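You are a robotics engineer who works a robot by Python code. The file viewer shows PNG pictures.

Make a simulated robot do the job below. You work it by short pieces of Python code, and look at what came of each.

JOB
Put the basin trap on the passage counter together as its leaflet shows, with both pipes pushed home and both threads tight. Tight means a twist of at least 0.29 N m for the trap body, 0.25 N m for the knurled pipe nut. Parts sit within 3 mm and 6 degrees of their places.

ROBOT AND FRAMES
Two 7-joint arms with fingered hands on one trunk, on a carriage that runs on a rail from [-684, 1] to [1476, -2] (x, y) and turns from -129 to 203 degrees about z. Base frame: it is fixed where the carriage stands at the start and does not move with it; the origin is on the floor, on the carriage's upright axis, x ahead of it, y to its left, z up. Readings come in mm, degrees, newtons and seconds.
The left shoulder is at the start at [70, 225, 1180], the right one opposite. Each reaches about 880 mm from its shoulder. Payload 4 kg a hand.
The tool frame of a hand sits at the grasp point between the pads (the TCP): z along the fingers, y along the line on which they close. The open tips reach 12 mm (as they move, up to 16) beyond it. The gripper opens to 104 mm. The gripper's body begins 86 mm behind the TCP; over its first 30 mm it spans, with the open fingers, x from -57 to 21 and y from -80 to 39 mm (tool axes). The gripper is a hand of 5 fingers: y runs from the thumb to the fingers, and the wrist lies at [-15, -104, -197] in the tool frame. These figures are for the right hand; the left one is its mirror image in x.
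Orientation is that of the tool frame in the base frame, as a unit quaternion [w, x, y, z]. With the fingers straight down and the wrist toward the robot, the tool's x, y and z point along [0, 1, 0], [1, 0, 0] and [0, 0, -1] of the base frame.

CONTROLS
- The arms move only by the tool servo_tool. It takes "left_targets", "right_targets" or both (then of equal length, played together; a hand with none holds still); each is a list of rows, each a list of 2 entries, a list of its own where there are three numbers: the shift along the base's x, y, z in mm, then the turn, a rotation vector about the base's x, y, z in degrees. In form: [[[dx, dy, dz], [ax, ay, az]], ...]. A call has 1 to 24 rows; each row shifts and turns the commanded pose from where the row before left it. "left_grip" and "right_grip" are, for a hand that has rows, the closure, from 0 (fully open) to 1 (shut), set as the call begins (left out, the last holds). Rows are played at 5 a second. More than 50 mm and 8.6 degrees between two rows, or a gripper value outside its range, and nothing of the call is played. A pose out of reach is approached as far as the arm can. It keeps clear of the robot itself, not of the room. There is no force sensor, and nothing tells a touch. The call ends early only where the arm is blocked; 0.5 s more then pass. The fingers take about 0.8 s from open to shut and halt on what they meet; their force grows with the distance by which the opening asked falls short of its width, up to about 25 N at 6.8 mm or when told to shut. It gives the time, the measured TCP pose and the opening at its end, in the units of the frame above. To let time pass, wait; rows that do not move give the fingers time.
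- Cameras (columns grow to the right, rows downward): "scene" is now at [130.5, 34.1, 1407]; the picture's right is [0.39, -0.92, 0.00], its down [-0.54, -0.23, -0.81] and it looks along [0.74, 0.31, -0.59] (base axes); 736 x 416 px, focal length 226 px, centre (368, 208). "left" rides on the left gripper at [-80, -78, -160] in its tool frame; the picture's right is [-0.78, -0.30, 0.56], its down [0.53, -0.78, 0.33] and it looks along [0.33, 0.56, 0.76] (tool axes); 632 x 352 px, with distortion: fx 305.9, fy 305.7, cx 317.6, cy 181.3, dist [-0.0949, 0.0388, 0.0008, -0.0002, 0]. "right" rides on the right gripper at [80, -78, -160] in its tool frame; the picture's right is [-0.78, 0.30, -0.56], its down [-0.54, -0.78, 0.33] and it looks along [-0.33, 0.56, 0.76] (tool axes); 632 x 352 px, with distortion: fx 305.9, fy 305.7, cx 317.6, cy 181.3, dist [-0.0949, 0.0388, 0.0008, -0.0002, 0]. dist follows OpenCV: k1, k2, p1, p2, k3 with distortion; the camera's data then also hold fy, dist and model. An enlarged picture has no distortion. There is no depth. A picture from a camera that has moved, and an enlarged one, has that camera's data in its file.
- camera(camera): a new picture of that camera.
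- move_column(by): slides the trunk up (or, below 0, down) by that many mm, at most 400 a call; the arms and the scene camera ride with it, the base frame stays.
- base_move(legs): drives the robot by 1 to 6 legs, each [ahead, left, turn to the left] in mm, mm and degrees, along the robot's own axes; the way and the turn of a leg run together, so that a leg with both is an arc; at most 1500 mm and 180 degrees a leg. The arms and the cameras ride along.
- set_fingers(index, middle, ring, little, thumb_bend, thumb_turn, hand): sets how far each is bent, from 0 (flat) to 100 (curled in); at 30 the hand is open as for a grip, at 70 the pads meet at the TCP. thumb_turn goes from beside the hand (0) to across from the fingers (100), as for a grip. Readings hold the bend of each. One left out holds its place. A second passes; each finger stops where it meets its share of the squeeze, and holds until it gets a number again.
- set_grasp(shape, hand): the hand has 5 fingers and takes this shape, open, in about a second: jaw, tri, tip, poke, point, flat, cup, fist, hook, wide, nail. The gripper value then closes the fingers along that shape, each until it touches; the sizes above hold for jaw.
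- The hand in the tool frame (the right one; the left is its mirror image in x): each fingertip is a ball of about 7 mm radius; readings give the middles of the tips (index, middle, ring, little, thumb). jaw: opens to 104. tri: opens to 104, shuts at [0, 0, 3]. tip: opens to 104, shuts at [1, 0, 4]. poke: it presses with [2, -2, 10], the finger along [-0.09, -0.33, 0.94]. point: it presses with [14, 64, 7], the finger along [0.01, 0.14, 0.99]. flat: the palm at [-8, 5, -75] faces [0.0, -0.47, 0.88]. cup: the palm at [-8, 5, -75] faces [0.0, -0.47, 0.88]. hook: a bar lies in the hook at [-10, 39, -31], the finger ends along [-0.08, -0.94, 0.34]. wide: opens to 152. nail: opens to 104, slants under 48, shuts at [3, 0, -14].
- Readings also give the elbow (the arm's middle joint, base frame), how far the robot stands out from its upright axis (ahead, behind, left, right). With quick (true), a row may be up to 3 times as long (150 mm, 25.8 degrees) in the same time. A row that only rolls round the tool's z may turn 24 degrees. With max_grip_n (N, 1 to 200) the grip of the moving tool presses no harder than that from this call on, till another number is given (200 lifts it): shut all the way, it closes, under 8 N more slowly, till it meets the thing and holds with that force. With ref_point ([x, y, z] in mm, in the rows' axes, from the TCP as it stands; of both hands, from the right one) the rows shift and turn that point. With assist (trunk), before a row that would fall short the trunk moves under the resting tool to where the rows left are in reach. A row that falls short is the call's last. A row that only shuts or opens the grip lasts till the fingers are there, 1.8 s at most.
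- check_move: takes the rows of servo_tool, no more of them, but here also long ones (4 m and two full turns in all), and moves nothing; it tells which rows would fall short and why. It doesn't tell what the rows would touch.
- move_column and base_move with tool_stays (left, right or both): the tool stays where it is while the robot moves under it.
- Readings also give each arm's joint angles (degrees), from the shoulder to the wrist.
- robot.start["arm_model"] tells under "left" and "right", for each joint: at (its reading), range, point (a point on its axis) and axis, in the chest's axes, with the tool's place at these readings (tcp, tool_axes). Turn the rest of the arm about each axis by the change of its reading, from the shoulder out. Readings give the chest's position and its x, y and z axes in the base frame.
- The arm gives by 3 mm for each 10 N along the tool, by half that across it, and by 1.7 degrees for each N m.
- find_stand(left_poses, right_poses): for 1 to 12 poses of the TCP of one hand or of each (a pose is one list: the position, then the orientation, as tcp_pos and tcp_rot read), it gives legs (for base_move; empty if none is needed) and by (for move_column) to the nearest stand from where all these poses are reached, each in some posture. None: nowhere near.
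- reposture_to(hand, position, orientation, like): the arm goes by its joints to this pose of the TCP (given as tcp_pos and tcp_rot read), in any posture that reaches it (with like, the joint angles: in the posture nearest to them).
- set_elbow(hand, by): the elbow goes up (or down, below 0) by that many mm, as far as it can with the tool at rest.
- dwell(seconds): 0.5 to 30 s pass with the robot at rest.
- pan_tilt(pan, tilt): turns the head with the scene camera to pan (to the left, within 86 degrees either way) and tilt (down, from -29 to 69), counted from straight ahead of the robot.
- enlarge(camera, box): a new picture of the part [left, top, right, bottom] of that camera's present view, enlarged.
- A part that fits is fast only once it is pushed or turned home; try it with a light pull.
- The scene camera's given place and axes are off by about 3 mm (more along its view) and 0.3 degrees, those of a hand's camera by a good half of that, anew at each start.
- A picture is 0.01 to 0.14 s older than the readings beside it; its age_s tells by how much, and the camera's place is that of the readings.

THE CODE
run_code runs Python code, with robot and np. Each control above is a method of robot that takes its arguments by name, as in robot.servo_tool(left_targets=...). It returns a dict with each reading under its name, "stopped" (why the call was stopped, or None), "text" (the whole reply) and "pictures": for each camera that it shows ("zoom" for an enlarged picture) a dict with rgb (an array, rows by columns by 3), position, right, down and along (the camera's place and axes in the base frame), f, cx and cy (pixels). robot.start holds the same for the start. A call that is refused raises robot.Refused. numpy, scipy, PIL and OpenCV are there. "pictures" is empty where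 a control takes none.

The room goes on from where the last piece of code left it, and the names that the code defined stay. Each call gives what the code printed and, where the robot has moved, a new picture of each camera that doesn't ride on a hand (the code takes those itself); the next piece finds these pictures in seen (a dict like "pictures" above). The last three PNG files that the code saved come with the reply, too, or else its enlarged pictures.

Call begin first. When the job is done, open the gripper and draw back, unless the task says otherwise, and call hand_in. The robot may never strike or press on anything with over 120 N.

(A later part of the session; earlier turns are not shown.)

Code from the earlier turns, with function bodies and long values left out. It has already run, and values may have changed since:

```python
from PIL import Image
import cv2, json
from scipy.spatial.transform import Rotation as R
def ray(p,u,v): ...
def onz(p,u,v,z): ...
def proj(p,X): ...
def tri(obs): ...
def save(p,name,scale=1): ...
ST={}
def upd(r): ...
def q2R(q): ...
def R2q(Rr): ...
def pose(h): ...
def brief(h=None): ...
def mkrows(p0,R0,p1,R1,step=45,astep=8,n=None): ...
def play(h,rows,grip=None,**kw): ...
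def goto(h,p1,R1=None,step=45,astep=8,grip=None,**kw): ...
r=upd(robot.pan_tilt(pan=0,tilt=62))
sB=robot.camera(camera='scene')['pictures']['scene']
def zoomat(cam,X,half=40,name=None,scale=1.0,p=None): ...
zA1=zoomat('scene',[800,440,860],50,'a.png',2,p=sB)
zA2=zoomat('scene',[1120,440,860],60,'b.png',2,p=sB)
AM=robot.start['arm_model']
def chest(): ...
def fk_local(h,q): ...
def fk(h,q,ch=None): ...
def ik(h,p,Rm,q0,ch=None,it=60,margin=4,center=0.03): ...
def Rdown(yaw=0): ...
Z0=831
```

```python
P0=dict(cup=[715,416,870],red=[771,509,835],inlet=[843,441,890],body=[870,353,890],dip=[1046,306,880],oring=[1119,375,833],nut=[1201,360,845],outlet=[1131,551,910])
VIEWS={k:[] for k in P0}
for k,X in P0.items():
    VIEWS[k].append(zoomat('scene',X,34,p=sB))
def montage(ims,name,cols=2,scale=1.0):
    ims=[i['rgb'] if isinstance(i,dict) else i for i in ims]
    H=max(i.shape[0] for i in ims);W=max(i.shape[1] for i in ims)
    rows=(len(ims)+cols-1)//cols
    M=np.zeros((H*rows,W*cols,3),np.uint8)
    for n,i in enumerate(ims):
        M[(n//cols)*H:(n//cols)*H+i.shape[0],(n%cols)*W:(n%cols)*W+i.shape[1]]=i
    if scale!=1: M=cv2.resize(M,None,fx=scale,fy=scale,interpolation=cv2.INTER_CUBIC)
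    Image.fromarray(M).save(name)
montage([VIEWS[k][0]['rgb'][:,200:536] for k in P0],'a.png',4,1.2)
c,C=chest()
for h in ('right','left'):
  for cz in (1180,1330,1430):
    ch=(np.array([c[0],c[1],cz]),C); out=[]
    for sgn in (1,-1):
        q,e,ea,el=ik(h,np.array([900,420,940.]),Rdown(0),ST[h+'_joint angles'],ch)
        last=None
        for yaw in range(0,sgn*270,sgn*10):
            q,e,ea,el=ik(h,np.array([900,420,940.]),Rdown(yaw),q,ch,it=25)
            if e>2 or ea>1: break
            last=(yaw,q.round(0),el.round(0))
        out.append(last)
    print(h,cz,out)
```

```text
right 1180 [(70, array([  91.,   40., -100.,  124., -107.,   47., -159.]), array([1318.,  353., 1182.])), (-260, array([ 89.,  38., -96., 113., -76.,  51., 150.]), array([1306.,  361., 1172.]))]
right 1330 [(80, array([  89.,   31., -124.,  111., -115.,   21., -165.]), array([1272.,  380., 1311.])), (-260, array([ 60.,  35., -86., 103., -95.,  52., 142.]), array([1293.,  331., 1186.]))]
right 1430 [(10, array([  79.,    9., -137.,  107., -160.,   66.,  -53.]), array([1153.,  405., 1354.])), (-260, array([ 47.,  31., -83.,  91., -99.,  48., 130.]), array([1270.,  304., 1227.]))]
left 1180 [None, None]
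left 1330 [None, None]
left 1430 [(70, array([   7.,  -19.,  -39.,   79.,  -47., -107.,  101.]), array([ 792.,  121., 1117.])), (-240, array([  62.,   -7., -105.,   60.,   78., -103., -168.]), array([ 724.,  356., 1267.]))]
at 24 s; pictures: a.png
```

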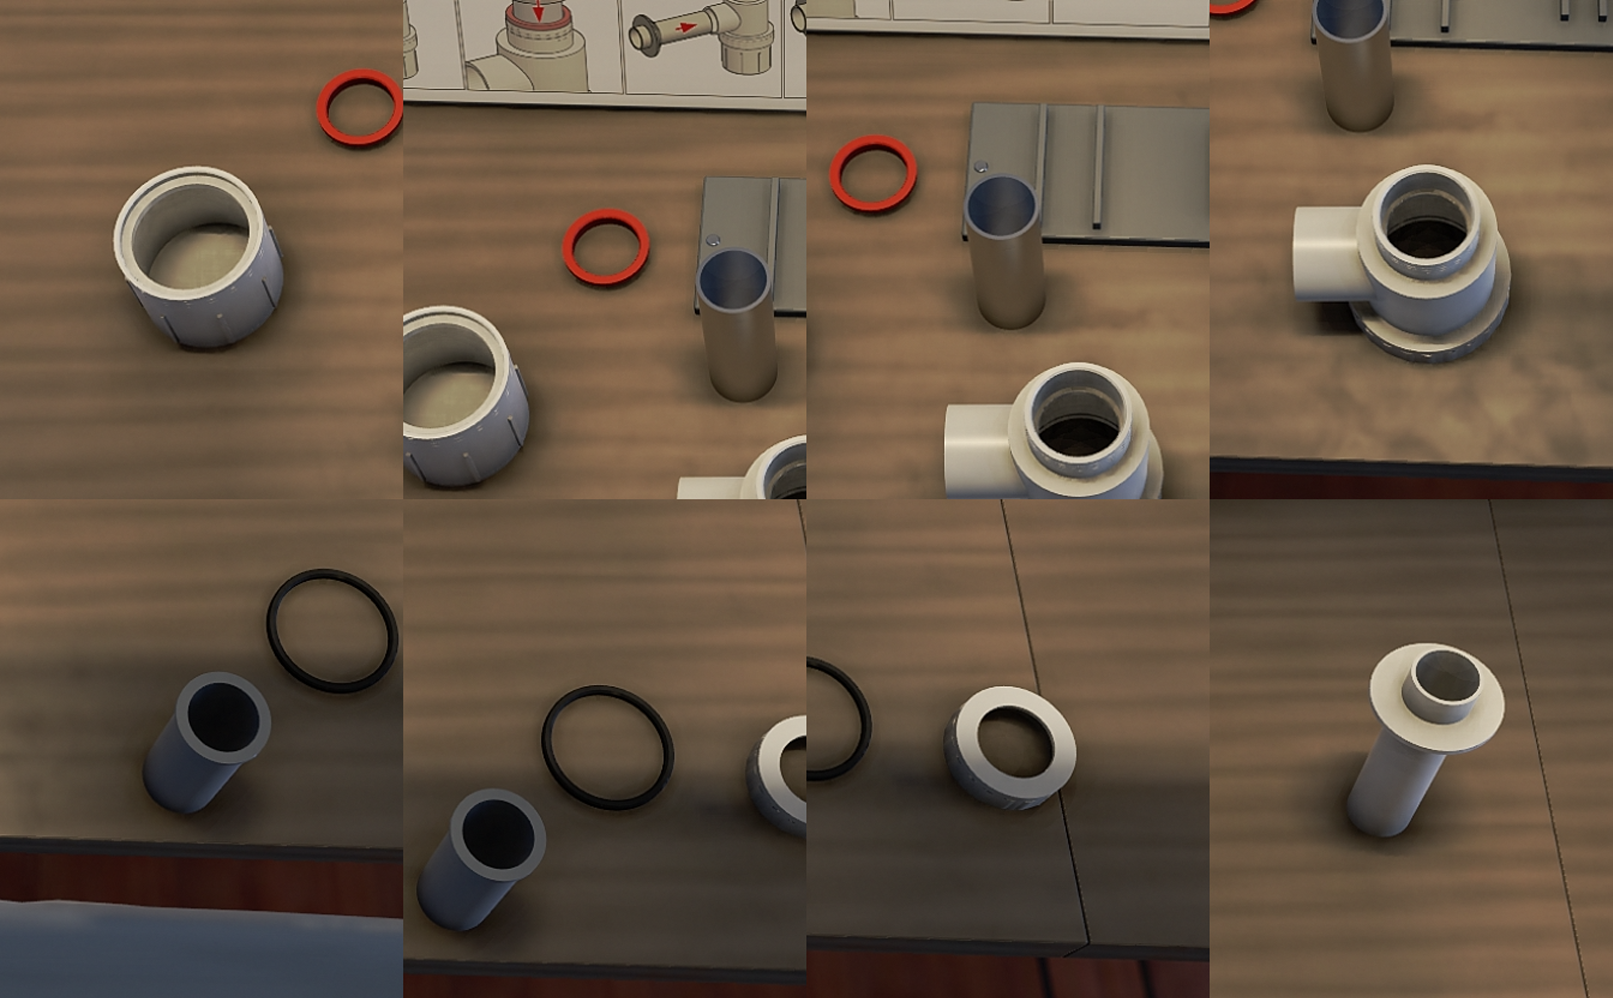

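```python
r=goto('right',[1100,400,1120],Rdown(0)); brief('right'); print(ST['right_elbow'],ST['chest position'])
pr=robot.camera(camera='right')['pictures']['right']; save(pr,'a.png',2)
```

```text
right pos [1083.7  419.3 1167.2] x [-1. -0.  0.] y [-0.  1. -0.] z [-0. -0. -1.] w 103.9 J [83.0, 62.8, -73.9, 143.8, -120.3, 92.1, -101.1]
t 25.6 stopped None
[1413.3, 254.6, 1318.0] [897.9, -1.6, 1330.6]
at 26 s; pictures: scene, a.png
```

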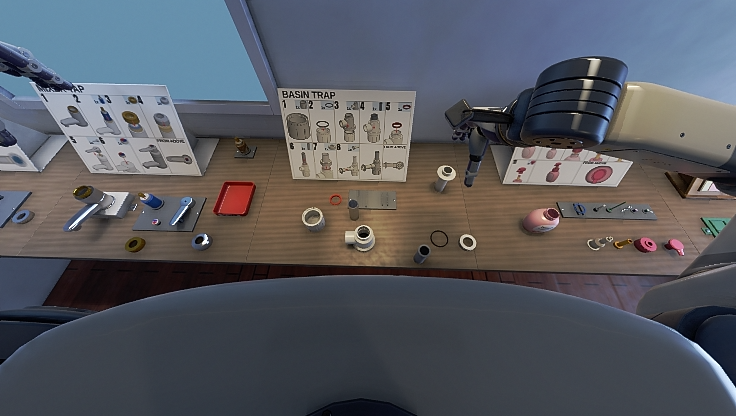

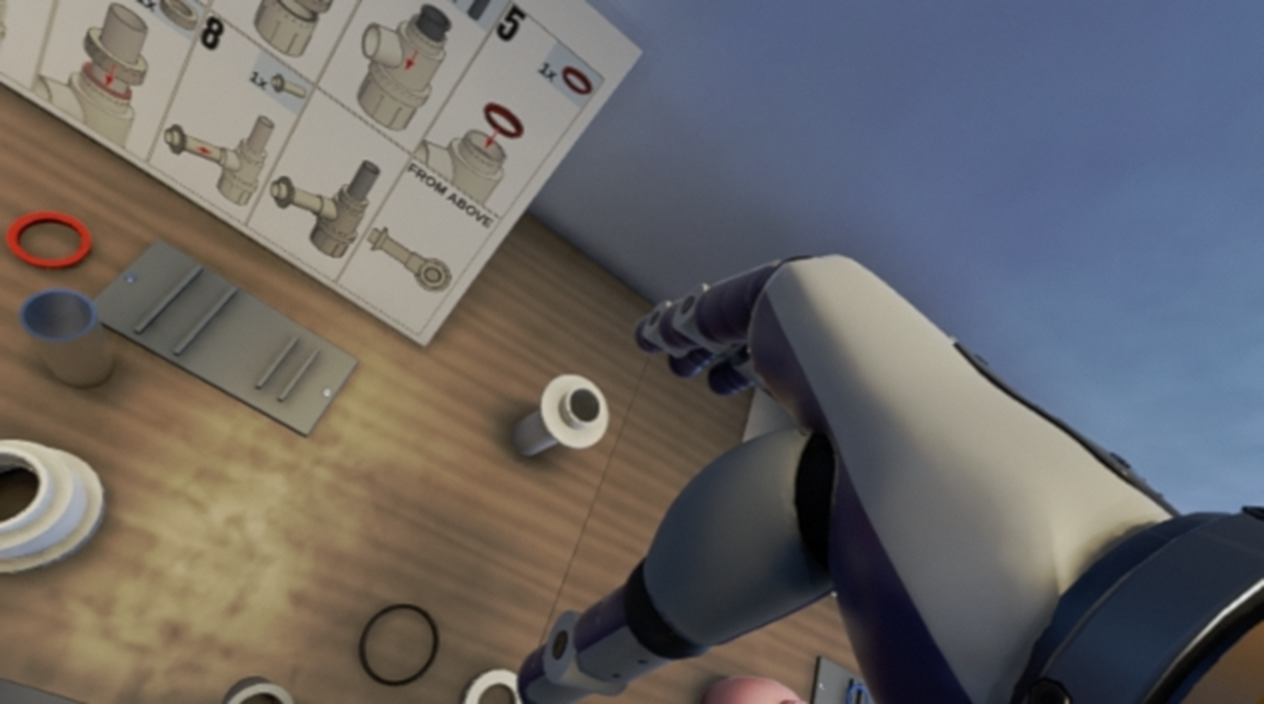

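```python
print(r['text'][-400:])
r=upd(robot.move_column(by=100)); brief(); print(ST['chest position'],ST['trunk travel left (down, up)'])
def plan(h,wps,q0=None,ch=None,verbose=True):
    q=np.array(q0 if q0 is not None else ST[h+'_joint angles'],float); p0,R0=pose(h)
    for p1,R1 in wps:
        n=len(mkrows(p0,R0,p1,R1)); rv=(R1*R0.inv()).as_rotvec(); worst=0
        for i in range(1,n+1):
            q,e,ea,el=ik(h,p0+(np.array(p1)-p0)*i/n,R.from_rotvec(rv*i/n)*R0,q,ch,it=20); worst=max(worst,e,ea)
        if verbose: print(np.array(p1),'err %.1f'%worst,q.round(0),el.round(0))
        p0,R0=np.array(p1,float),R1
    return q
def chk(h,wps):
    p0,R0=pose(h); rows=[]
    for p1,R1 in wps:
        rows.append([(np.array(p1)-p0).tolist(),np.degrees((R1*R0.inv()).as_rotvec()).tolist()]); p0,R0=np.array(p1,float),R1
    print(robot.check_move(**{h+'_targets':rows})['text'])
w=[([1130,400,1030],Rdown(0)),([1130,400,1030],Rdown(45)),([1130,400,1030],Rdown(-50)),([880,400,1030],Rdown(0)),([750,420,1030],Rdown(0)),([750,420,1030],Rdown(60))]
plan('right',w); chk('right',w)
```

```text
(1 is at the shoulder); short by 13.0 mm and 0.0 degrees)
right joints allow a turn about the tool's z of: [300.0, -50.0]
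trunk travel left (down, up): [-826.0, 114.0]
robot x, y, heading: [901.0, -3.0, 91.8]
stands out: [491.0, 228.0, 1807.0, 800.0]
chest position: [897.9, -1.6, 1330.6]
chest axes: [[-0.03, 0.9995, -0.0001], [-0.9995, -0.03, 0.0], [0.0, 0.0001, 1.0]]
head pan, tilt: [-0.1, 62.0]
left pos [ 404.3  380.5 1393.1] x [-1.   -0.03 -0.  ] y [-0.03  1.    0.  ] z [-0.  0. -1.] w 103.5 J [-8.9, 76.9, 52.2, 115.2, 84.1, -98.9, 14.8]
right pos [1082.5  419.  1265.5] x [-1. -0.  0.] y [-0.    1.   -0.01] z [-0.   -0.01 -1.  ] w 103.9 J [83.8, 62.7, -74.4, 143.7, -119.9, 92.1, -100.9]
t 27.4 stopped None
[898.7, -0.3, 1428.3] [-926.0, 14.0]
[1130  400 1030] err 17.5 [   6.   63.  -39.  132. -160.   70. -116.] [1417.  117. 1265.]
[1130  400 1030] err 2.3 [  30.   75.  -65.  125. -131.   34. -166.] [1444.  145. 1343.]
[1130  400 1030] err 39.7 [  70.   49. -112.  129. -148.  100.  -38.] [1359.  305. 1341.]
[ 880  400 1030] err 0.0 [  83.   10. -123.  118. -147.   84.  -53.] [1156.  411. 1374.]
[ 750  420 1030] err 0.0 [  81.   -9. -118.   95. -137.   82.  -58.] [1040.  402. 1369.]
[ 750  420 1030] err 0.0 [  76.    9. -111.  100. -140.   44. -124.] [1146.  405. 1342.]
right hand would fall short: row 1, 3, 4 (row 1: joint 4 at its end (1 is at the shoulder); short by 229.0 mm and 0.0 degrees; another posture of the arm reaches the last pose; with assist the robot looks for a place from which the rows are in reach)
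right fingertips at the last pose, as now bent (base frame): [[697.0, 444.0, 1028.0], [705.0, 459.0, 1027.0], [713.0, 474.0, 1032.0], [723.0, 486.0, 1051.0], [802.0, 391.0, 1029.0]]
at 27 s; pictures: scene
```

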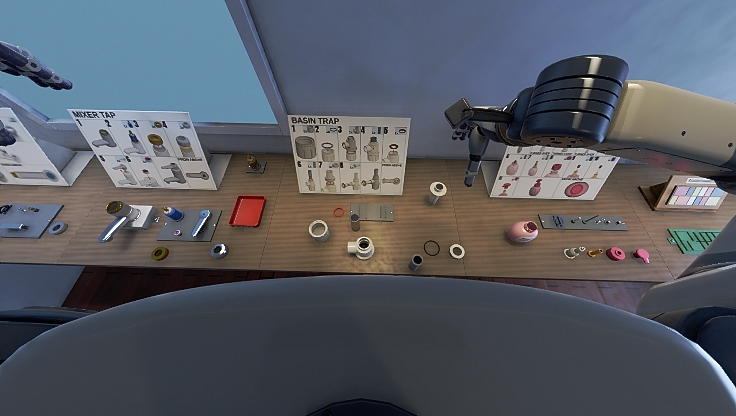

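```python
def goto(h,p1,R1=None,step=45,astep=8,grip=None,**kw):
    p0,R0=pose(h)
    if R1 is None: R1=R0
    if p1 is None: p1=p0
    r=play(h,mkrows(p0,R0,p1,R1,step,astep),grip,**kw)
    return r
def play(h,rows,grip=None,**kw):
    r=None
    for i in range(0,len(rows),24):
        a={h+'_targets':rows[i:i+24]}
        if grip is not None: a[h+'_grip']=grip
        r=upd(robot.servo_tool(**a,**kw))
        short=[l for l in r['text'].split('\n') if 'short' in l or 'blocked' in l]
        if r['stopped'] or short:
            print('!!',r['stopped'],short); r['bad']=True; break
    return r
def shot(cam): return robot.camera(camera=cam)['pictures'][cam]
def collect(cam,keys,half=30,margin=25):
    p=shot(cam); H,W=p['rgb'].shape[:2]; got=[]
    for k in keys:
        X=np.array(P0[k],float)
        if (X-p['position'])@p['along']<50: continue
        u,v=proj(p,X)[0]
        if margin<u<W-margin and margin<v<H-margin:
            d=np.linalg.norm(X-p['position'])
            z=zoomat(cam,X,max(half,75*p['f']/d),p=p); z['cam']=cam; z['tcp']=pose(cam) if cam!='scene' else None
            VIEWS[k].append(z); got.append(k)
    return p,got
for k in VIEWS: VIEWS[k][0]['cam']='scene'
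w=[([900,440,1240],Rdown(0)),([900,400,1060],Rdown(0))]
chk('right',w)
for p1,R1 in w:
    r=goto('right',p1,R1)
    if r.get('bad'): break
brief('right'); print(ST['right_elbow'])
p,got=collect('right',P0.keys()); print(got); save(p,'a.png',2)
```

```text
every row is in reach
right fingertips at the last pose, as now bent (base frame): [[895.0, 458.0, 1058.0], [912.0, 459.0, 1057.0], [929.0, 459.0, 1062.0], [943.0, 458.0, 1081.0], [901.0, 341.0, 1059.0]]
right pos [ 902.3  399.3 1060.3] x [-1.    0.01 -0.  ] y [0.01 1.   0.  ] z [ 0. -0. -1.] w 103.9 J [72.8, 20.8, -109.0, 123.9, -152.3, 93.4, -67.3]
t 31.9 stopped None
[1215.6, 385.9, 1327.8]
['cup', 'red', 'inlet', 'body', 'outlet']
at 32 s; pictures: scene, a.png
```

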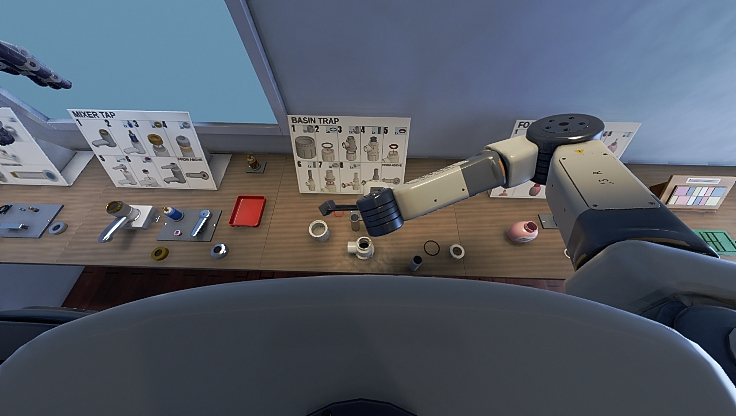

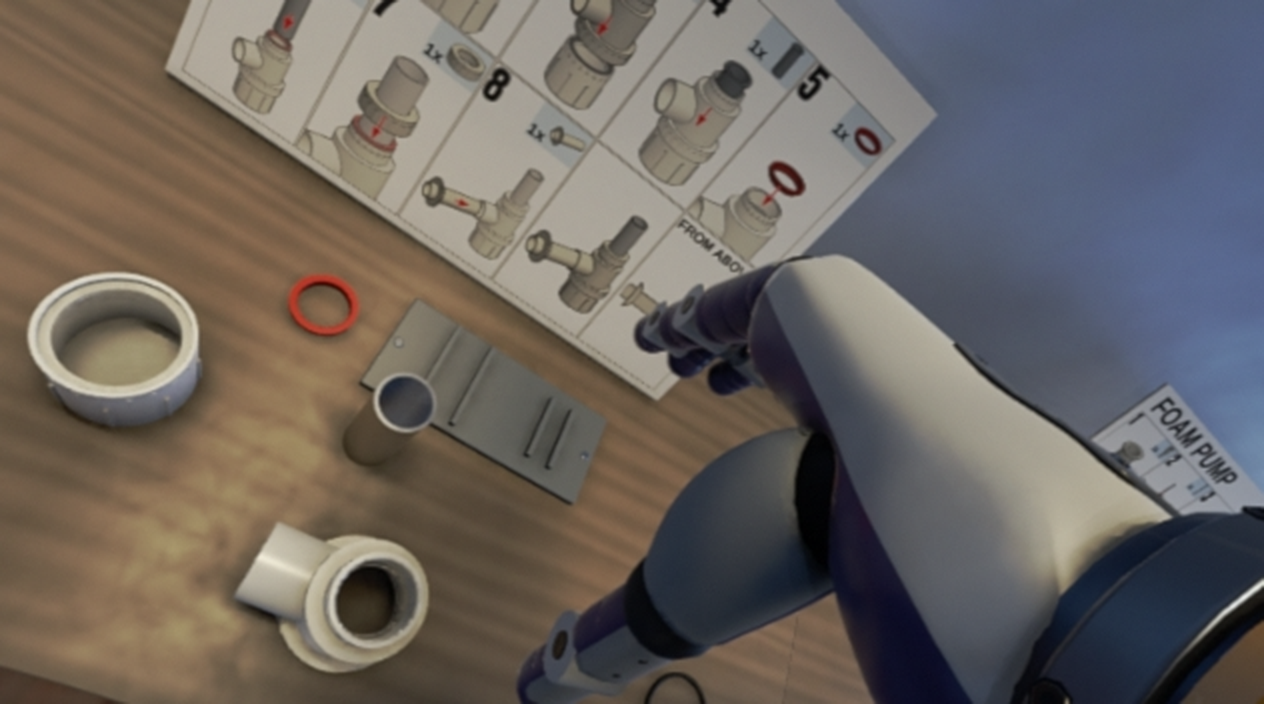

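```python
def tour(h,w,keys,dry=False):
    out=[]
    for p1,R1 in w:
        r=goto(h,p1,R1)
        if r.get('bad'): break
        upd(robot.dwell(seconds=0.5))
        p,got=collect(h,keys); out.append(p); print(pose(h)[0],got,ST[h+'_joint angles'])
    return out
w=[([800,400,990],Rdown(0)),([860,420,990],Rdown(55)),([760,430,990],Rdown(60)),([780,420,990],Rdown(-55)),([900,400,1000],Rdown(-30))]
chk('right',w); plan('right',w)
```

```text
every row is in reach
right fingertips at the last pose, as now bent (base frame): [[922.0, 452.0, 998.0], [937.0, 444.0, 997.0], [952.0, 436.0, 1001.0], [964.0, 427.0, 1020.0], [869.0, 347.0, 999.0]]
[800 400 990] err 0.0 [  75.   -2. -121.  101. -146.   84.  -56.] [1083.  399. 1329.]
[860 420 990] err 0.0 [  67.   27. -108.  109. -151.   44. -126.] [1254.  362. 1302.]
[760 430 990] err 0.0 [  68.   11. -108.   95. -143.   43. -131.] [1159.  388. 1299.]
[780 420 990] err 0.0 [  74.  -19. -119.   73. -114.   97.  -23.] [ 987.  373. 1333.]
[ 900  400 1000] err 0.0 [  84.    1. -128.  109. -130.   89.  -26.] [1101.  411. 1379.]
at 32 s; pictures: scene
```

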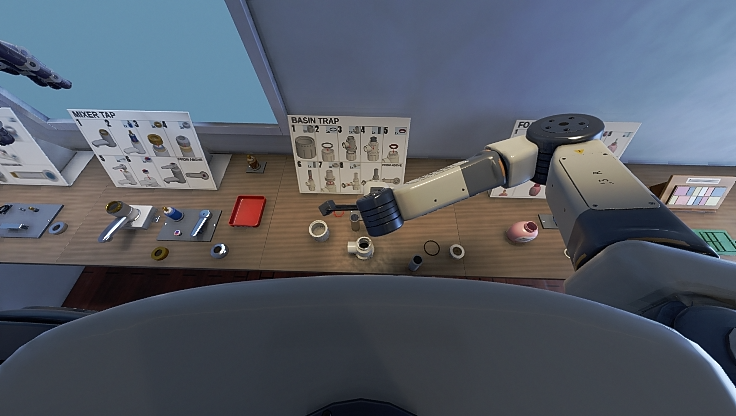

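```python
T1=tour('right',w,list(P0.keys())); montage(T1,'a.png',2,1.2)
for k in ('cup',): montage([v['rgb'] for v in VIEWS[k]],'b.png',3,0.8)
```

```text
[801.7 400.7 993.1] ['cup', 'red', 'inlet', 'outlet'] [65.3, 3.0, -110.9, 102.2, -154.4, 89.7, -66.3]
[858.5 418.2 987.9] ['cup', 'red', 'inlet', 'body'] [77.5, 22.1, -122.1, 108.0, -156.4, 38.8, -109.1]
[760.2 429.5 991.4] ['cup', 'red'] [74.3, 8.6, -115.6, 94.6, -144.1, 38.2, -121.7]
[777.3 419.3 989.4] ['cup', 'red', 'inlet', 'body', 'dip', 'oring', 'nut', 'outlet'] [54.3, -13.4, -95.9, 71.3, -145.4, 112.7, -37.5]
[900.4 400.  996.4] ['red', 'inlet', 'body', 'oring', 'nut', 'outlet'] [69.5, 9.4, -114.9, 108.6, -142.7, 100.7, -37.9]
at 45 s; pictures: scene, a.png, b.png
```

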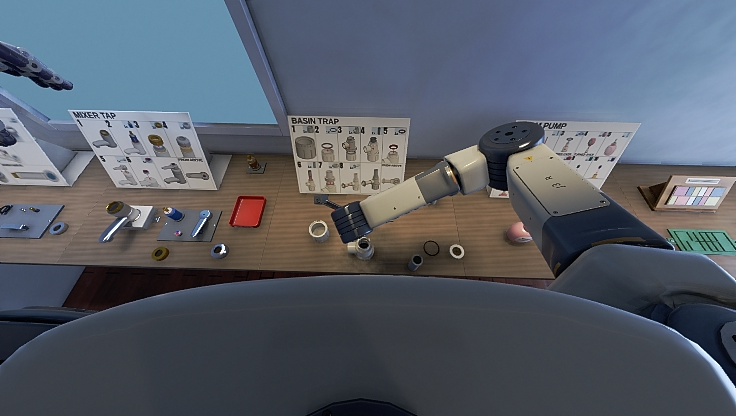

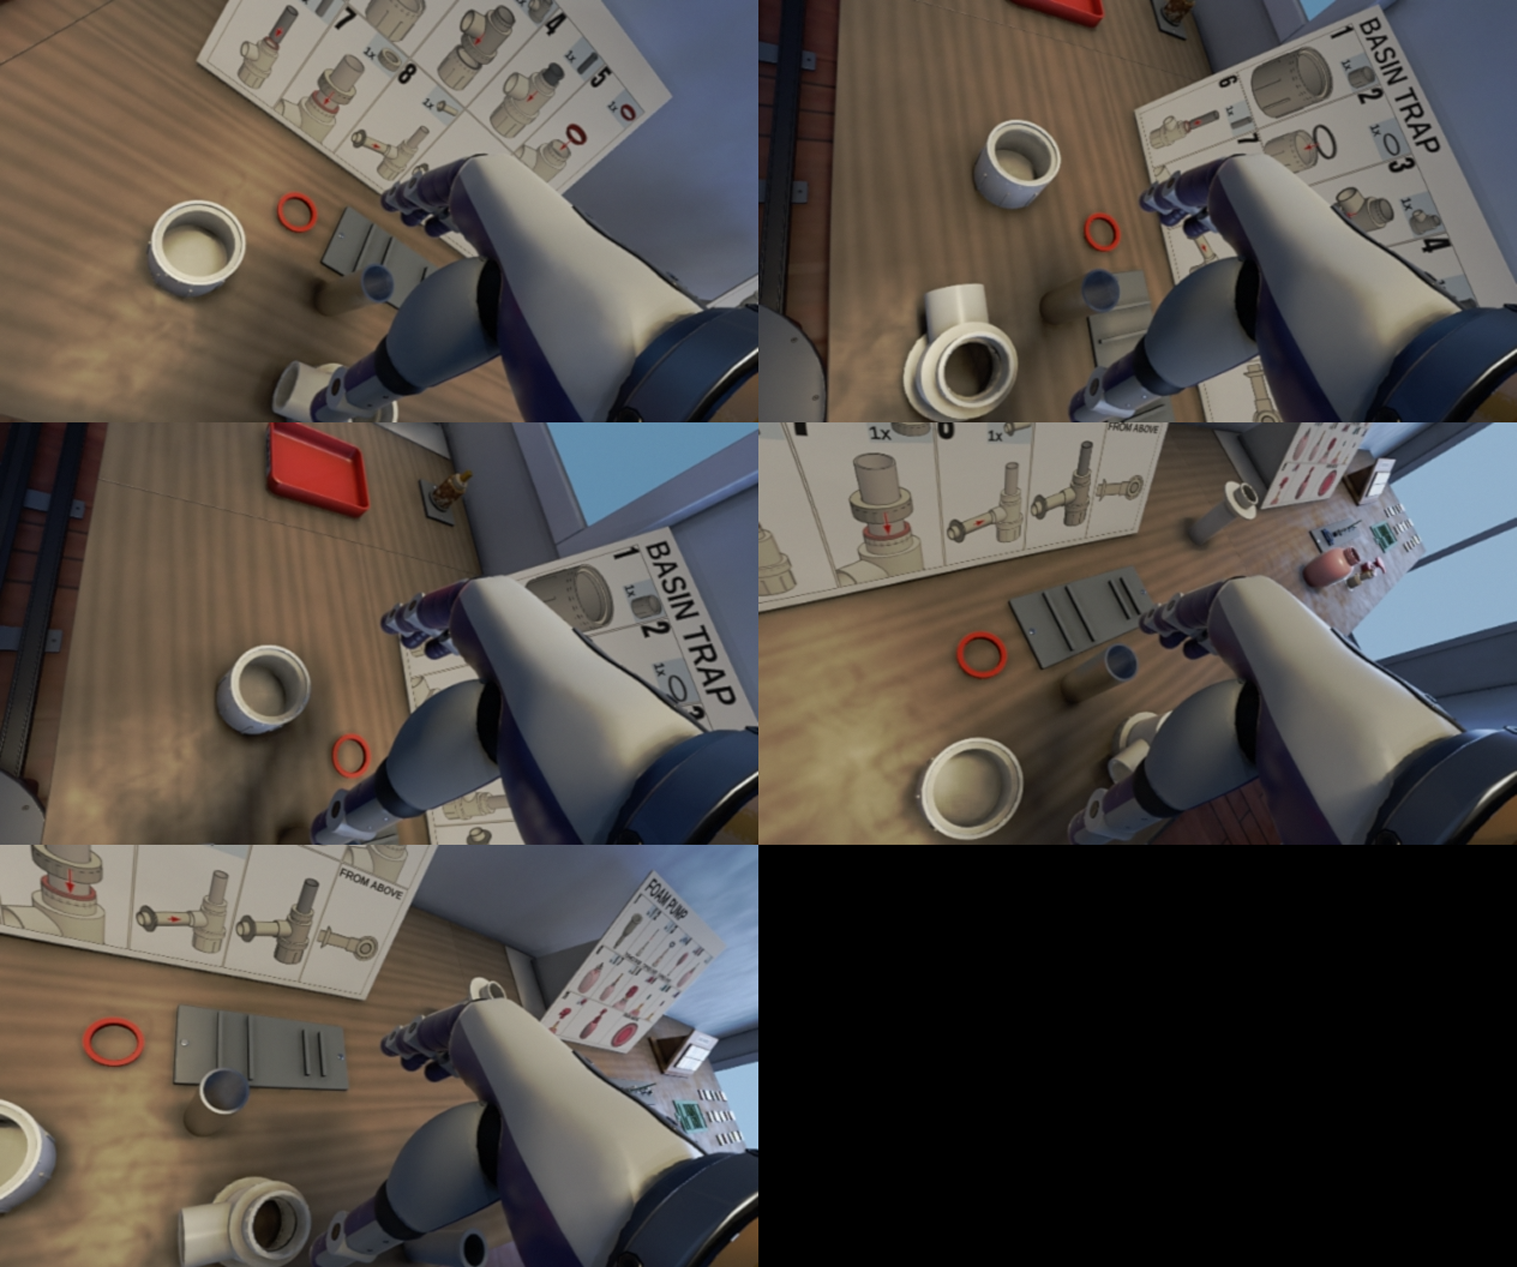

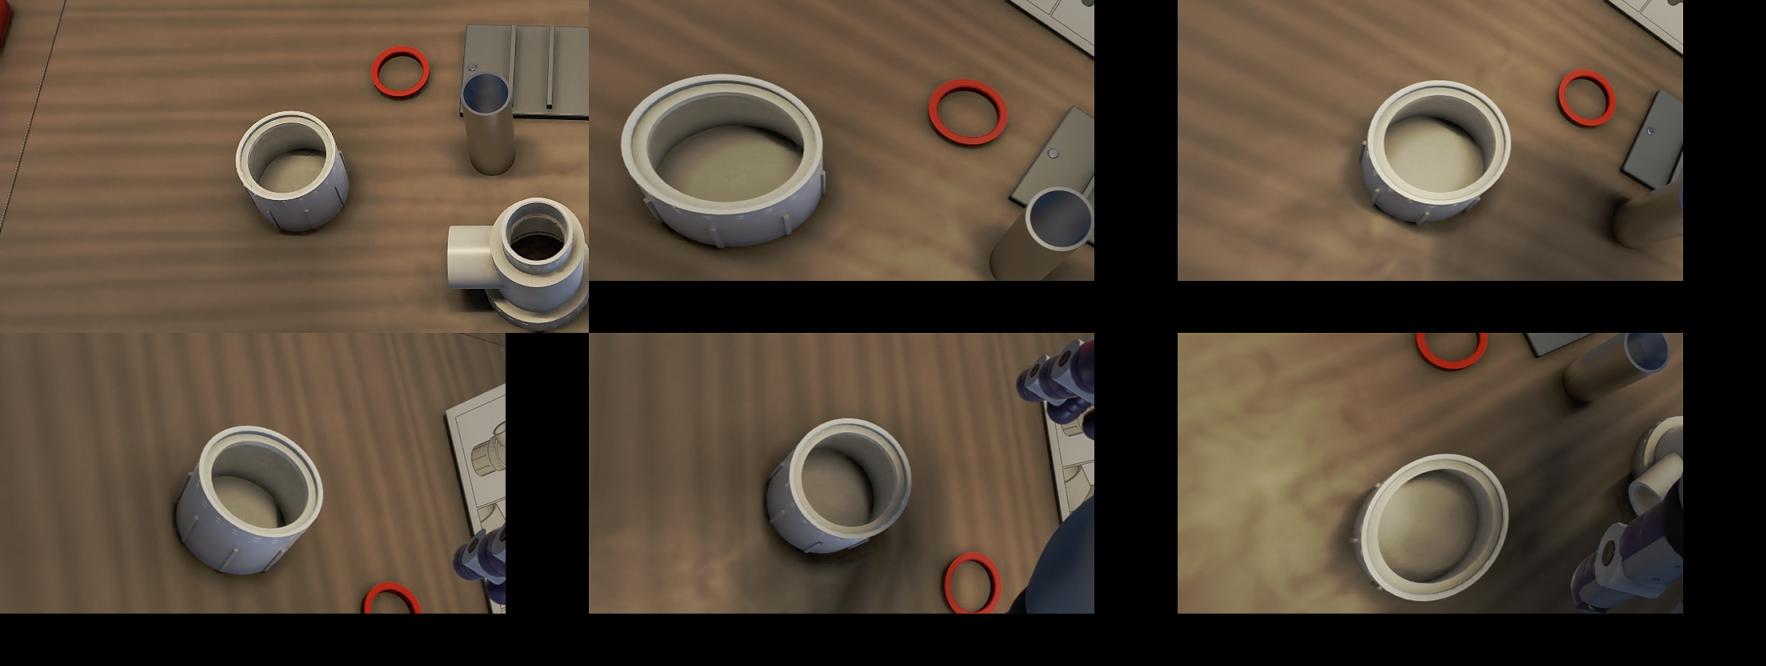

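```python
from scipy.ndimage import map_coordinates, gaussian_filter1d
from scipy.optimize import least_squares
def chan(p,mode):
    im=p['rgb'].astype(float)
    if mode=='gray': return im.mean(2)
    if mode=='blue': return im[...,2]
    if mode=='red': return 300*(im[...,0]-im[...,1])/(im.sum(2)+20)
    if mode=='br': return 300*(im[...,2]-im[...,0])/(im.sum(2)+20)
    if mode=='r': return im[...,0]
def basis(n):
    n=np.array(n,float);n/=np.linalg.norm(n)
    a=np.array([1,0,0.]) if abs(n[0])<0.9 else np.array([0,1,0.])
    e1=a-n*(a@n);e1/=np.linalg.norm(e1);return e1,np.cross(n,e1),n
def circ(c,r,n=(0,0,1),N=90,arc=(0,360)):
    e1,e2,n=basis(n);a=np.radians(np.linspace(arc[0],arc[1],N,endpoint=False))
    return np.array(c,float)+r*(np.outer(np.cos(a),e1)+np.outer(np.sin(a),e2))
def edges(p,c,r,dr,pol,mode='blue',n=(0,0,1),N=90,arc=(0,360),thr=4):
    # pol=-1: value falls going outward
    I=chan(p,mode);H,W=I.shape;rs=np.arange(r-dr,r+dr,0.1);out=[]
    for d in circ([0,0,0],1,n,N,arc):
        uv=proj(p,np.array(c)+np.outer(rs,d))
        if uv[:,0].min()<1 or uv[:,1].min()<1 or uv[:,0].max()>W-2 or uv[:,1].max()>H-2: continue
        v=map_coordinates(I,[uv[:,1]-0.5,uv[:,0]-0.5],order=1)
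        g=pol*gaussian_filter1d(v,3,order=1,mode='nearest')*10
        i=np.argmax(g)
        if g[i]>thr and 1<i<len(rs)-2: out.append(uv[i])
    return np.array(out).reshape(-1,2)
def rays(p,uv):
    if p.get('dist') is not None: return np.array([ray(p,*x)[1] for x in uv])
    d=np.array(p['along'])+np.outer((uv[:,0]-p['cx'])/p['f'],p['right'])+np.outer((uv[:,1]-p['cy'])/p.get('fy',p['f']),p['down'])
    return d/np.linalg.norm(d,axis=1)[:,None]
def cres(p,D,c,r,n=(0,0,1)):
    n=np.array(n,float);o=np.array(p['position']);t=((np.array(c)-o)@n)/(D@n)
    return np.linalg.norm(o+D*t[:,None]-c,axis=1)-r
def fit1(p,c,r,pol,mode='blue',drs=(6,3,1.5),fixr=False,n=(0,0,1),**kw):
    c=np.array(c,float);e1,e2,n=basis(n)
    for dr in drs:
        uv=edges(p,c,r,dr,pol,mode,n,**kw)
        if len(uv)<8: return None
        D=rays(p,uv)
        s=least_squares(lambda x:cres(p,D,c+x[0]*e1+x[1]*e2,r+(0 if fixr else x[2]),n),[0,0,0],loss='cauchy',f_scale=0.3)
        c=c+s.x[0]*e1+s.x[1]*e2; r=r+(0 if fixr else s.x[2])
    res=cres(p,D,c,r,n);ok=np.abs(res)<0.5
    return dict(p=p,c=c,r=r,uv=uv[ok],D=D[ok],nin=int(ok.sum()))
def fitN(fs,fixr=None):
    x0=np.r_[np.mean([f['c'] for f in fs],0),np.mean([f['r'] for f in fs])]
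    s=least_squares(lambda x:np.concatenate([cres(f['p'],f['D'],x[:3],fixr or x[3]) for f in fs]),x0,loss='soft_l1',f_scale=0.5)
    return s.x,np.sqrt(np.mean(s.fun**2))
def draw(p,cs=(),pts=(),scale=1):
    im=p['rgb'].copy()
    if scale!=1: im=cv2.resize(im,None,fx=scale,fy=scale,interpolation=cv2.INTER_CUBIC)
    for cc in cs:
        for u,v in proj(p,circ(*cc)): cv2.circle(im,(int(u*scale),int(v*scale)),0,(0,255,0),-1)
    for X in pts:
        u,v=proj(p,X)[0]; cv2.drawMarker(im,(int(u*scale),int(v*scale)),(255,0,255),cv2.MARKER_CROSS,9)
    return im
def rect(p,c,half=50,res=0.25,n=(0,0,1)):
    e1,e2,n=basis(n);g=np.arange(-half,half,res)+res/2;X,Y=np.meshgrid(g,-g)
    uv=proj(p,np.array(c,float)+X.reshape(-1,1)*e1+Y.reshape(-1,1)*e2).reshape(len(g),len(g),2).astype(np.float32)-0.5
    return cv2.remap(p['rgb'],uv[...,0],uv[...,1],cv2.INTER_CUBIC)
FITS={}
def fitall(name,k,c,r,pol,mode='blue',idx=None,**kw):
    fs=[]
    for i,p in enumerate(VIEWS[k]):
        if idx is not None and i not in idx: continue
        f=fit1(p,c,r,pol,mode,**kw)
        if f and f['nin']>35: fs.append(f); print('  ',i,p['cam'],f['c'],round(f['r'],2),f['nin'])
    FITS[name]=fs; x,e=fitN(fs); print(name,x,'rms %.2f'%e); return x
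fitall('cup','cup',[715,416,889],35,-1)
fitall('red','red',[771,509,836],21,-1,'red')
fitall('inlet','inlet',[843,441,931],16,-1,'br')
fitall('body','body',[877,353,926],22,-1)
montage([rect(v,[715,416,889]) for v in VIEWS['cup']],'a.png',3)
montage([rect(v,[877,353,926]) for v in VIEWS['body']]+[rect(v,[843,441,931]) for v in VIEWS['inlet']],'b.png',4)
```

```text
0 scene [713.58 415.73 889.  ] 31.57 88
   1 right [721.13 410.19 889.  ] 30.73 89
   2 right [717.63 410.61 889.  ] 30.5 90
   3 right [726.92 410.3  889.  ] 30.51 89
   4 right [722.64 411.78 889.  ] 30.49 87
   5 right [713.62 417.58 889.  ] 30.45 90
cup [717.03 416.38 872.65  32.41] rms 3.23
   0 scene [771.18 509.23 836.  ] 21.35 84
   1 right [777.95 501.02 836.  ] 20.85 90
   2 right [775.51 501.76 836.  ] 20.83 90
   3 right [781.85 502.05 836.  ] 20.86 86
   4 right [779.46 502.94 836.  ] 20.84 90
   5 right [772.35 506.53 836.  ] 20.71 90
   6 right [776.14 503.54 836.  ] 20.76 90
red [776.93 508.95 823.78  21.7 ] rms 3.01
   0 scene [842.46 439.53 931.  ] 14.58 59
   1 right [845.11 433.68 931.  ] 13.91 61
   2 right [836.55 434.37 931.  ] 14.62 86
   4 right [830.25 445.6  931.  ] 14.65 85
   5 right [841.4  438.93 931.  ] 14.77 81
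inlet [845.86 445.11 910.5   16.06] rms 2.69
   0 scene [876.84 353.45 926.  ] 20.91 77
   1 right [878.67 352.34 926.  ] 21.0 49
   2 right [881.78 351.95 926.  ] 21.5 49
body [877.67 350.33 933.88  20.73] rms 1.58
at 45 s; pictures: a.png, b.png
```

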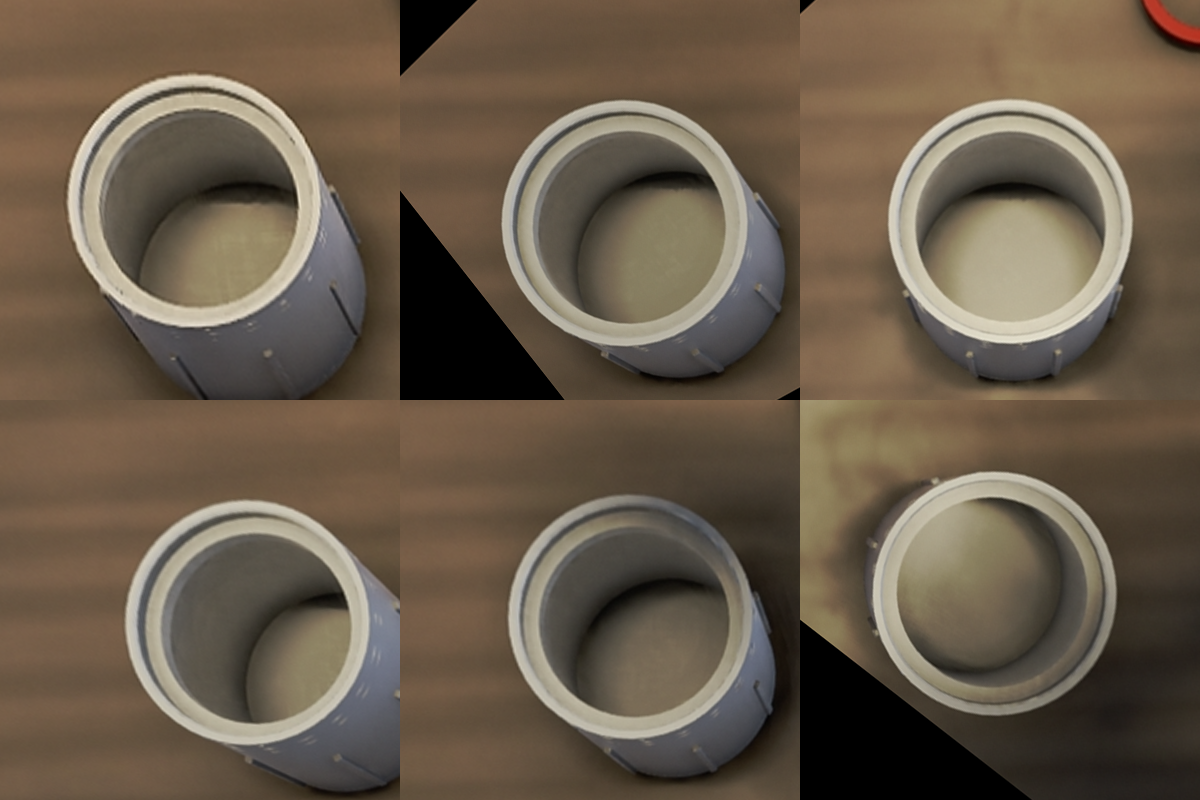

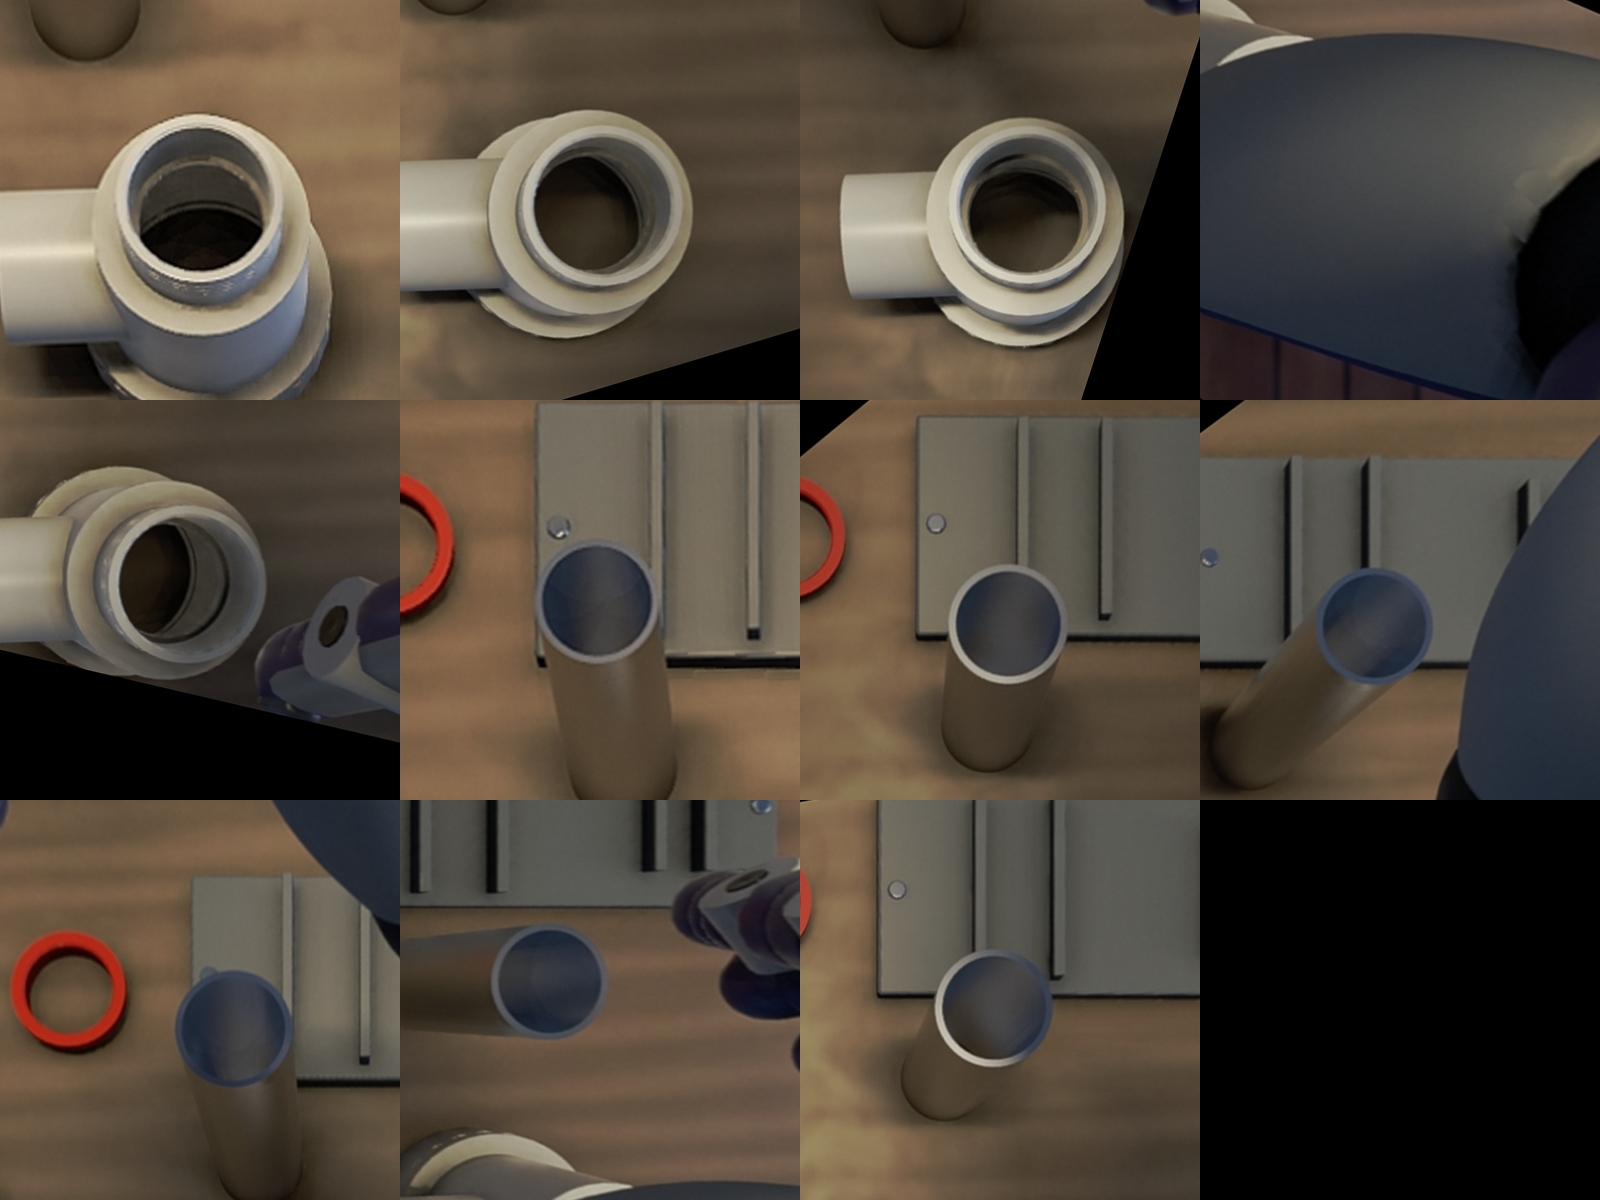

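```python
CAL={k:np.zeros(6) for k in('scene','left','right')}
def corr(p,cal=None):
    # apply mount correction: translation (camera axes, mm), rotation (camera axes, deg)
    if p.get('_corr'): return p
    x=CAL[p['cam']] if cal is None else cal
    M=np.stack([p['right'],p['down'],p['along']],1).astype(float)
    M2=M@R.from_rotvec(np.radians(x[3:])).as_matrix()
    q=dict(p); q['position']=np.array(p['position'])+M@x[:3]; q['right'],q['down'],q['along']=M2.T; q['_corr']=True; q['raw']=p
    return q
fitall('cup','cup',[718,416,873],32.4,-1)
fitall('red','red',[777,509,824],21.7,-1,'red')
fitall('inlet','inlet',[846,445,911],16,-1,'br')
fitall('body','body',[879,355,912],21.5,-1)
for k in FITS:
    fs=[f for f in FITS[k] if f['p']['cam']=='right']; x,e=fitN(fs); print(k,x,e)
```

```text
1 right [716.25 414.51 873.  ] 32.21 89
   2 right [717.37 415.97 873.  ] 32.34 90
   3 right [717.79 416.57 873.  ] 32.38 89
   4 right [718.65 417.24 873.  ] 32.33 88
   5 right [716.36 416.08 873.  ] 32.32 90
cup [717.14 416.34 872.19  32.43] rms 0.89
   0 scene [770.45 513.59 824.  ] 19.32 47
   1 right [776.55 506.65 824.  ] 21.5 89
   2 right [777.54 508.56 824.  ] 21.61 90
   3 right [778.25 509.48 824.  ] 21.65 86
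   4 right [779.11 509.81 824.  ] 21.63 90
   5 right [776.3  509.01 824.  ] 21.5 90
   6 right [775.47 508.39 824.  ] 21.53 90
red [777.06 509.11 823.44  21.66] rms 2.32
   0 scene [840.67 450.54 911.  ] 15.04 57
   1 right [846.68 441.47 911.  ] 14.87 60
   2 right [846.86 444.46 911.  ] 15.92 86
   3 right [849.26 445.17 911.  ] 15.88 90
   4 right [845.01 445.95 911.  ] 16.0 87
   5 right [845.52 444.72 911.  ] 16.07 81
inlet [847.54 445.98 908.14  16.18] rms 2.73
   0 scene [876.39 359.08 912.  ] 21.4 77
   1 right [881.34 353.85 912.  ] 21.99 49
   2 right [882.11 354.63 912.  ] 22.87 50
   4 right [878.63 355.87 912.  ] 20.92 82
body [877.2  355.96 918.48  21.02] rms 2.42
cup [717.14 416.34 872.19  32.43] 0.8866496131457463
red [777.21 509.23 822.9   21.7 ] 1.1429778144549207
inlet [847.98 445.99 907.43  16.2 ] 1.352026677970335
body [882.81 355.51 901.83  22.56] 1.1297348071481146
at 45 s; pictures: none, as the robot has not moved
```

```python
def test():
    p=shot('right'); z=zoomat('right',[777,509,823],40,p=p); z['cam']='right'
    f=fit1(z,[777,509,823],21.6,-1,'red')
    print('tcp',pose('right')[0],np.degrees((pose('right')[1]*Rdown(-30).inv()).as_rotvec()),'cam',z['position'],'red',f['c'][:2],'px',f['uv'].mean(0),'chest',ST['chest position'])
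test()
for i in range(3):
    upd(robot.dwell(seconds=1)); test()
for i in range(3):
    play('right',[[[0,0,0],[0,0,0]]]); test()
for d in ([0,0,10],[0,0,-10],[10,0,0],[-10,0,0],[0,0,10],[0,0,-10]):
    play('right',[[d,[0,0,0]]]); print(d); test()
    upd(robot.dwell(seconds=1)); test()
```

```text
tcp [900.4 400.  996.4] [-0.02  0.36 -0.13] cam [ 794.2  372.9 1159.3] red [775.4  508.84] px [307.9  173.65] chest [899.1, -0.1, 1431.6]
tcp [900.4 400.6 997.7] [-0.02  0.36 -0.13] cam [ 793.   372.8 1158.9] red [775.07 508.44] px [304.08 172.76] chest [899.1, -1.7, 1431.4]
tcp [900.4 400.7 997.7] [-0.02  0.36 -0.13] cam [ 793.1  372.9 1158.9] red [775.06 508.49] px [306.8  174.87] chest [899.1, -1.6, 1431.4]
tcp [900.5 400.7 997.7] [-0.02  0.36 -0.13] cam [ 793.1  372.9 1158.9] red [775.05 508.47] px [305.83 169.67] chest [899.2, -1.6, 1431.4]
tcp [900.5 400.7 997.7] [-0.02  0.36 -0.13] cam [ 793.1  372.9 1158.9] red [775.04 508.47] px [306.19 172.86] chest [899.2, -1.6, 1431.4]
tcp [900.4 400.7 997.7] [-0.02  0.36 -0.13] cam [ 793.1  372.9 1158.9] red [775.05 508.48] px [305.38 168.51] chest [899.2, -1.6, 1431.4]
tcp [900.4 400.7 997.7] [-0.02  0.36 -0.13] cam [ 793.1  372.9 1158.9] red [775.06 508.46] px [307.01 176.99] chest [899.2, -1.6, 1431.4]
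[0, 0, 10]
tcp [ 901.6  401.7 1007.3] [ 0.06  0.22 -0.13] cam [ 795.2  373.5 1169.3] red [775.99 508.97] px [311.21 171.29] chest [899.2, -1.7, 1431.3]
tcp [ 901.6  401.6 1006.9] [-0.02  0.36 -0.13] cam [ 795.1  373.5 1168.9] red [775.89 508.96] px [311.13 173.87] chest [899.1, -1.6, 1431.4]
[0, 0, -10]
tcp [901.3 400.6 998.2] [-0.02  0.36 -0.13] cam [ 794.3  374.  1159.1] red [775.18 508.79] px [307.78 174.48] chest [899.1, -1.6, 1431.4]
tcp [901.3 400.6 998.5] [-0.02  0.36 -0.13] cam [ 794.3  373.9 1159.4] red [775.15 508.8 ] px [307.8  172.66] chest [899.2, -1.7, 1431.4]
[10, 0, 0]
tcp [908.7 401.4 997.5] [ 0.01  0.47 -0.27] cam [ 803.6  374.  1160.3] red [776.   508.94] px [309.6  172.88] chest [899.3, -1.6, 1431.4]
tcp [908.3 401.2 997.4] [-0.02  0.36 -0.13] cam [ 803.2  373.8 1160.2] red [776.07 508.94] px [308.91 173.87] chest [899.2, -1.6, 1431.4]
[-10, 0, 0]
tcp [898.8 401.7 997.9] [ 0.06  0.22 -0.13] cam [ 792.   373.5 1158.3] red [775.09 508.33] px [306.06 172.93] chest [897.5, -0.7, 1431.1]
tcp [899.3 401.7 998. ] [-0.02  0.36 -0.13] cam [ 793.3  374.1 1160. ] red [775.95 509.53] px [310.23 169.97] chest [899.5, -1.5, 1431.1]
[0, 0, 10]
tcp [ 900.7  402.5 1008.8] [-0.02  0.36 -0.13] cam [ 793.9  374.8 1170.7] red [774.84 509.65] px [306.79 171.19] chest [899.5, -1.6, 1431.0]
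tcp [ 900.6  402.6 1008.6] [-0.02  0.36 -0.13] cam [ 793.8  374.8 1170.4] red [774.93 509.57] px [308.12 171.97] chest [899.3, -1.5, 1431.1]
[0, 0, -10]
tcp [899.5 402.  998.3] [-0.02  0.36 -0.27] cam [ 792.6  373.6 1159. ] red [773.39 507.85] px [297.42 175.35] chest [899.3, -1.4, 1431.1]
tcp [899.5 401.8 998.7] [ 0.01  0.47 -0.13] cam [ 792.6  373.4 1159.3] red [773.39 507.92] px [298.35 176.33] chest [899.4, -1.6, 1431.1]
at 59 s; pictures: scene, 147_zoom.png, 150_zoom.png, 153_zoom.png
```

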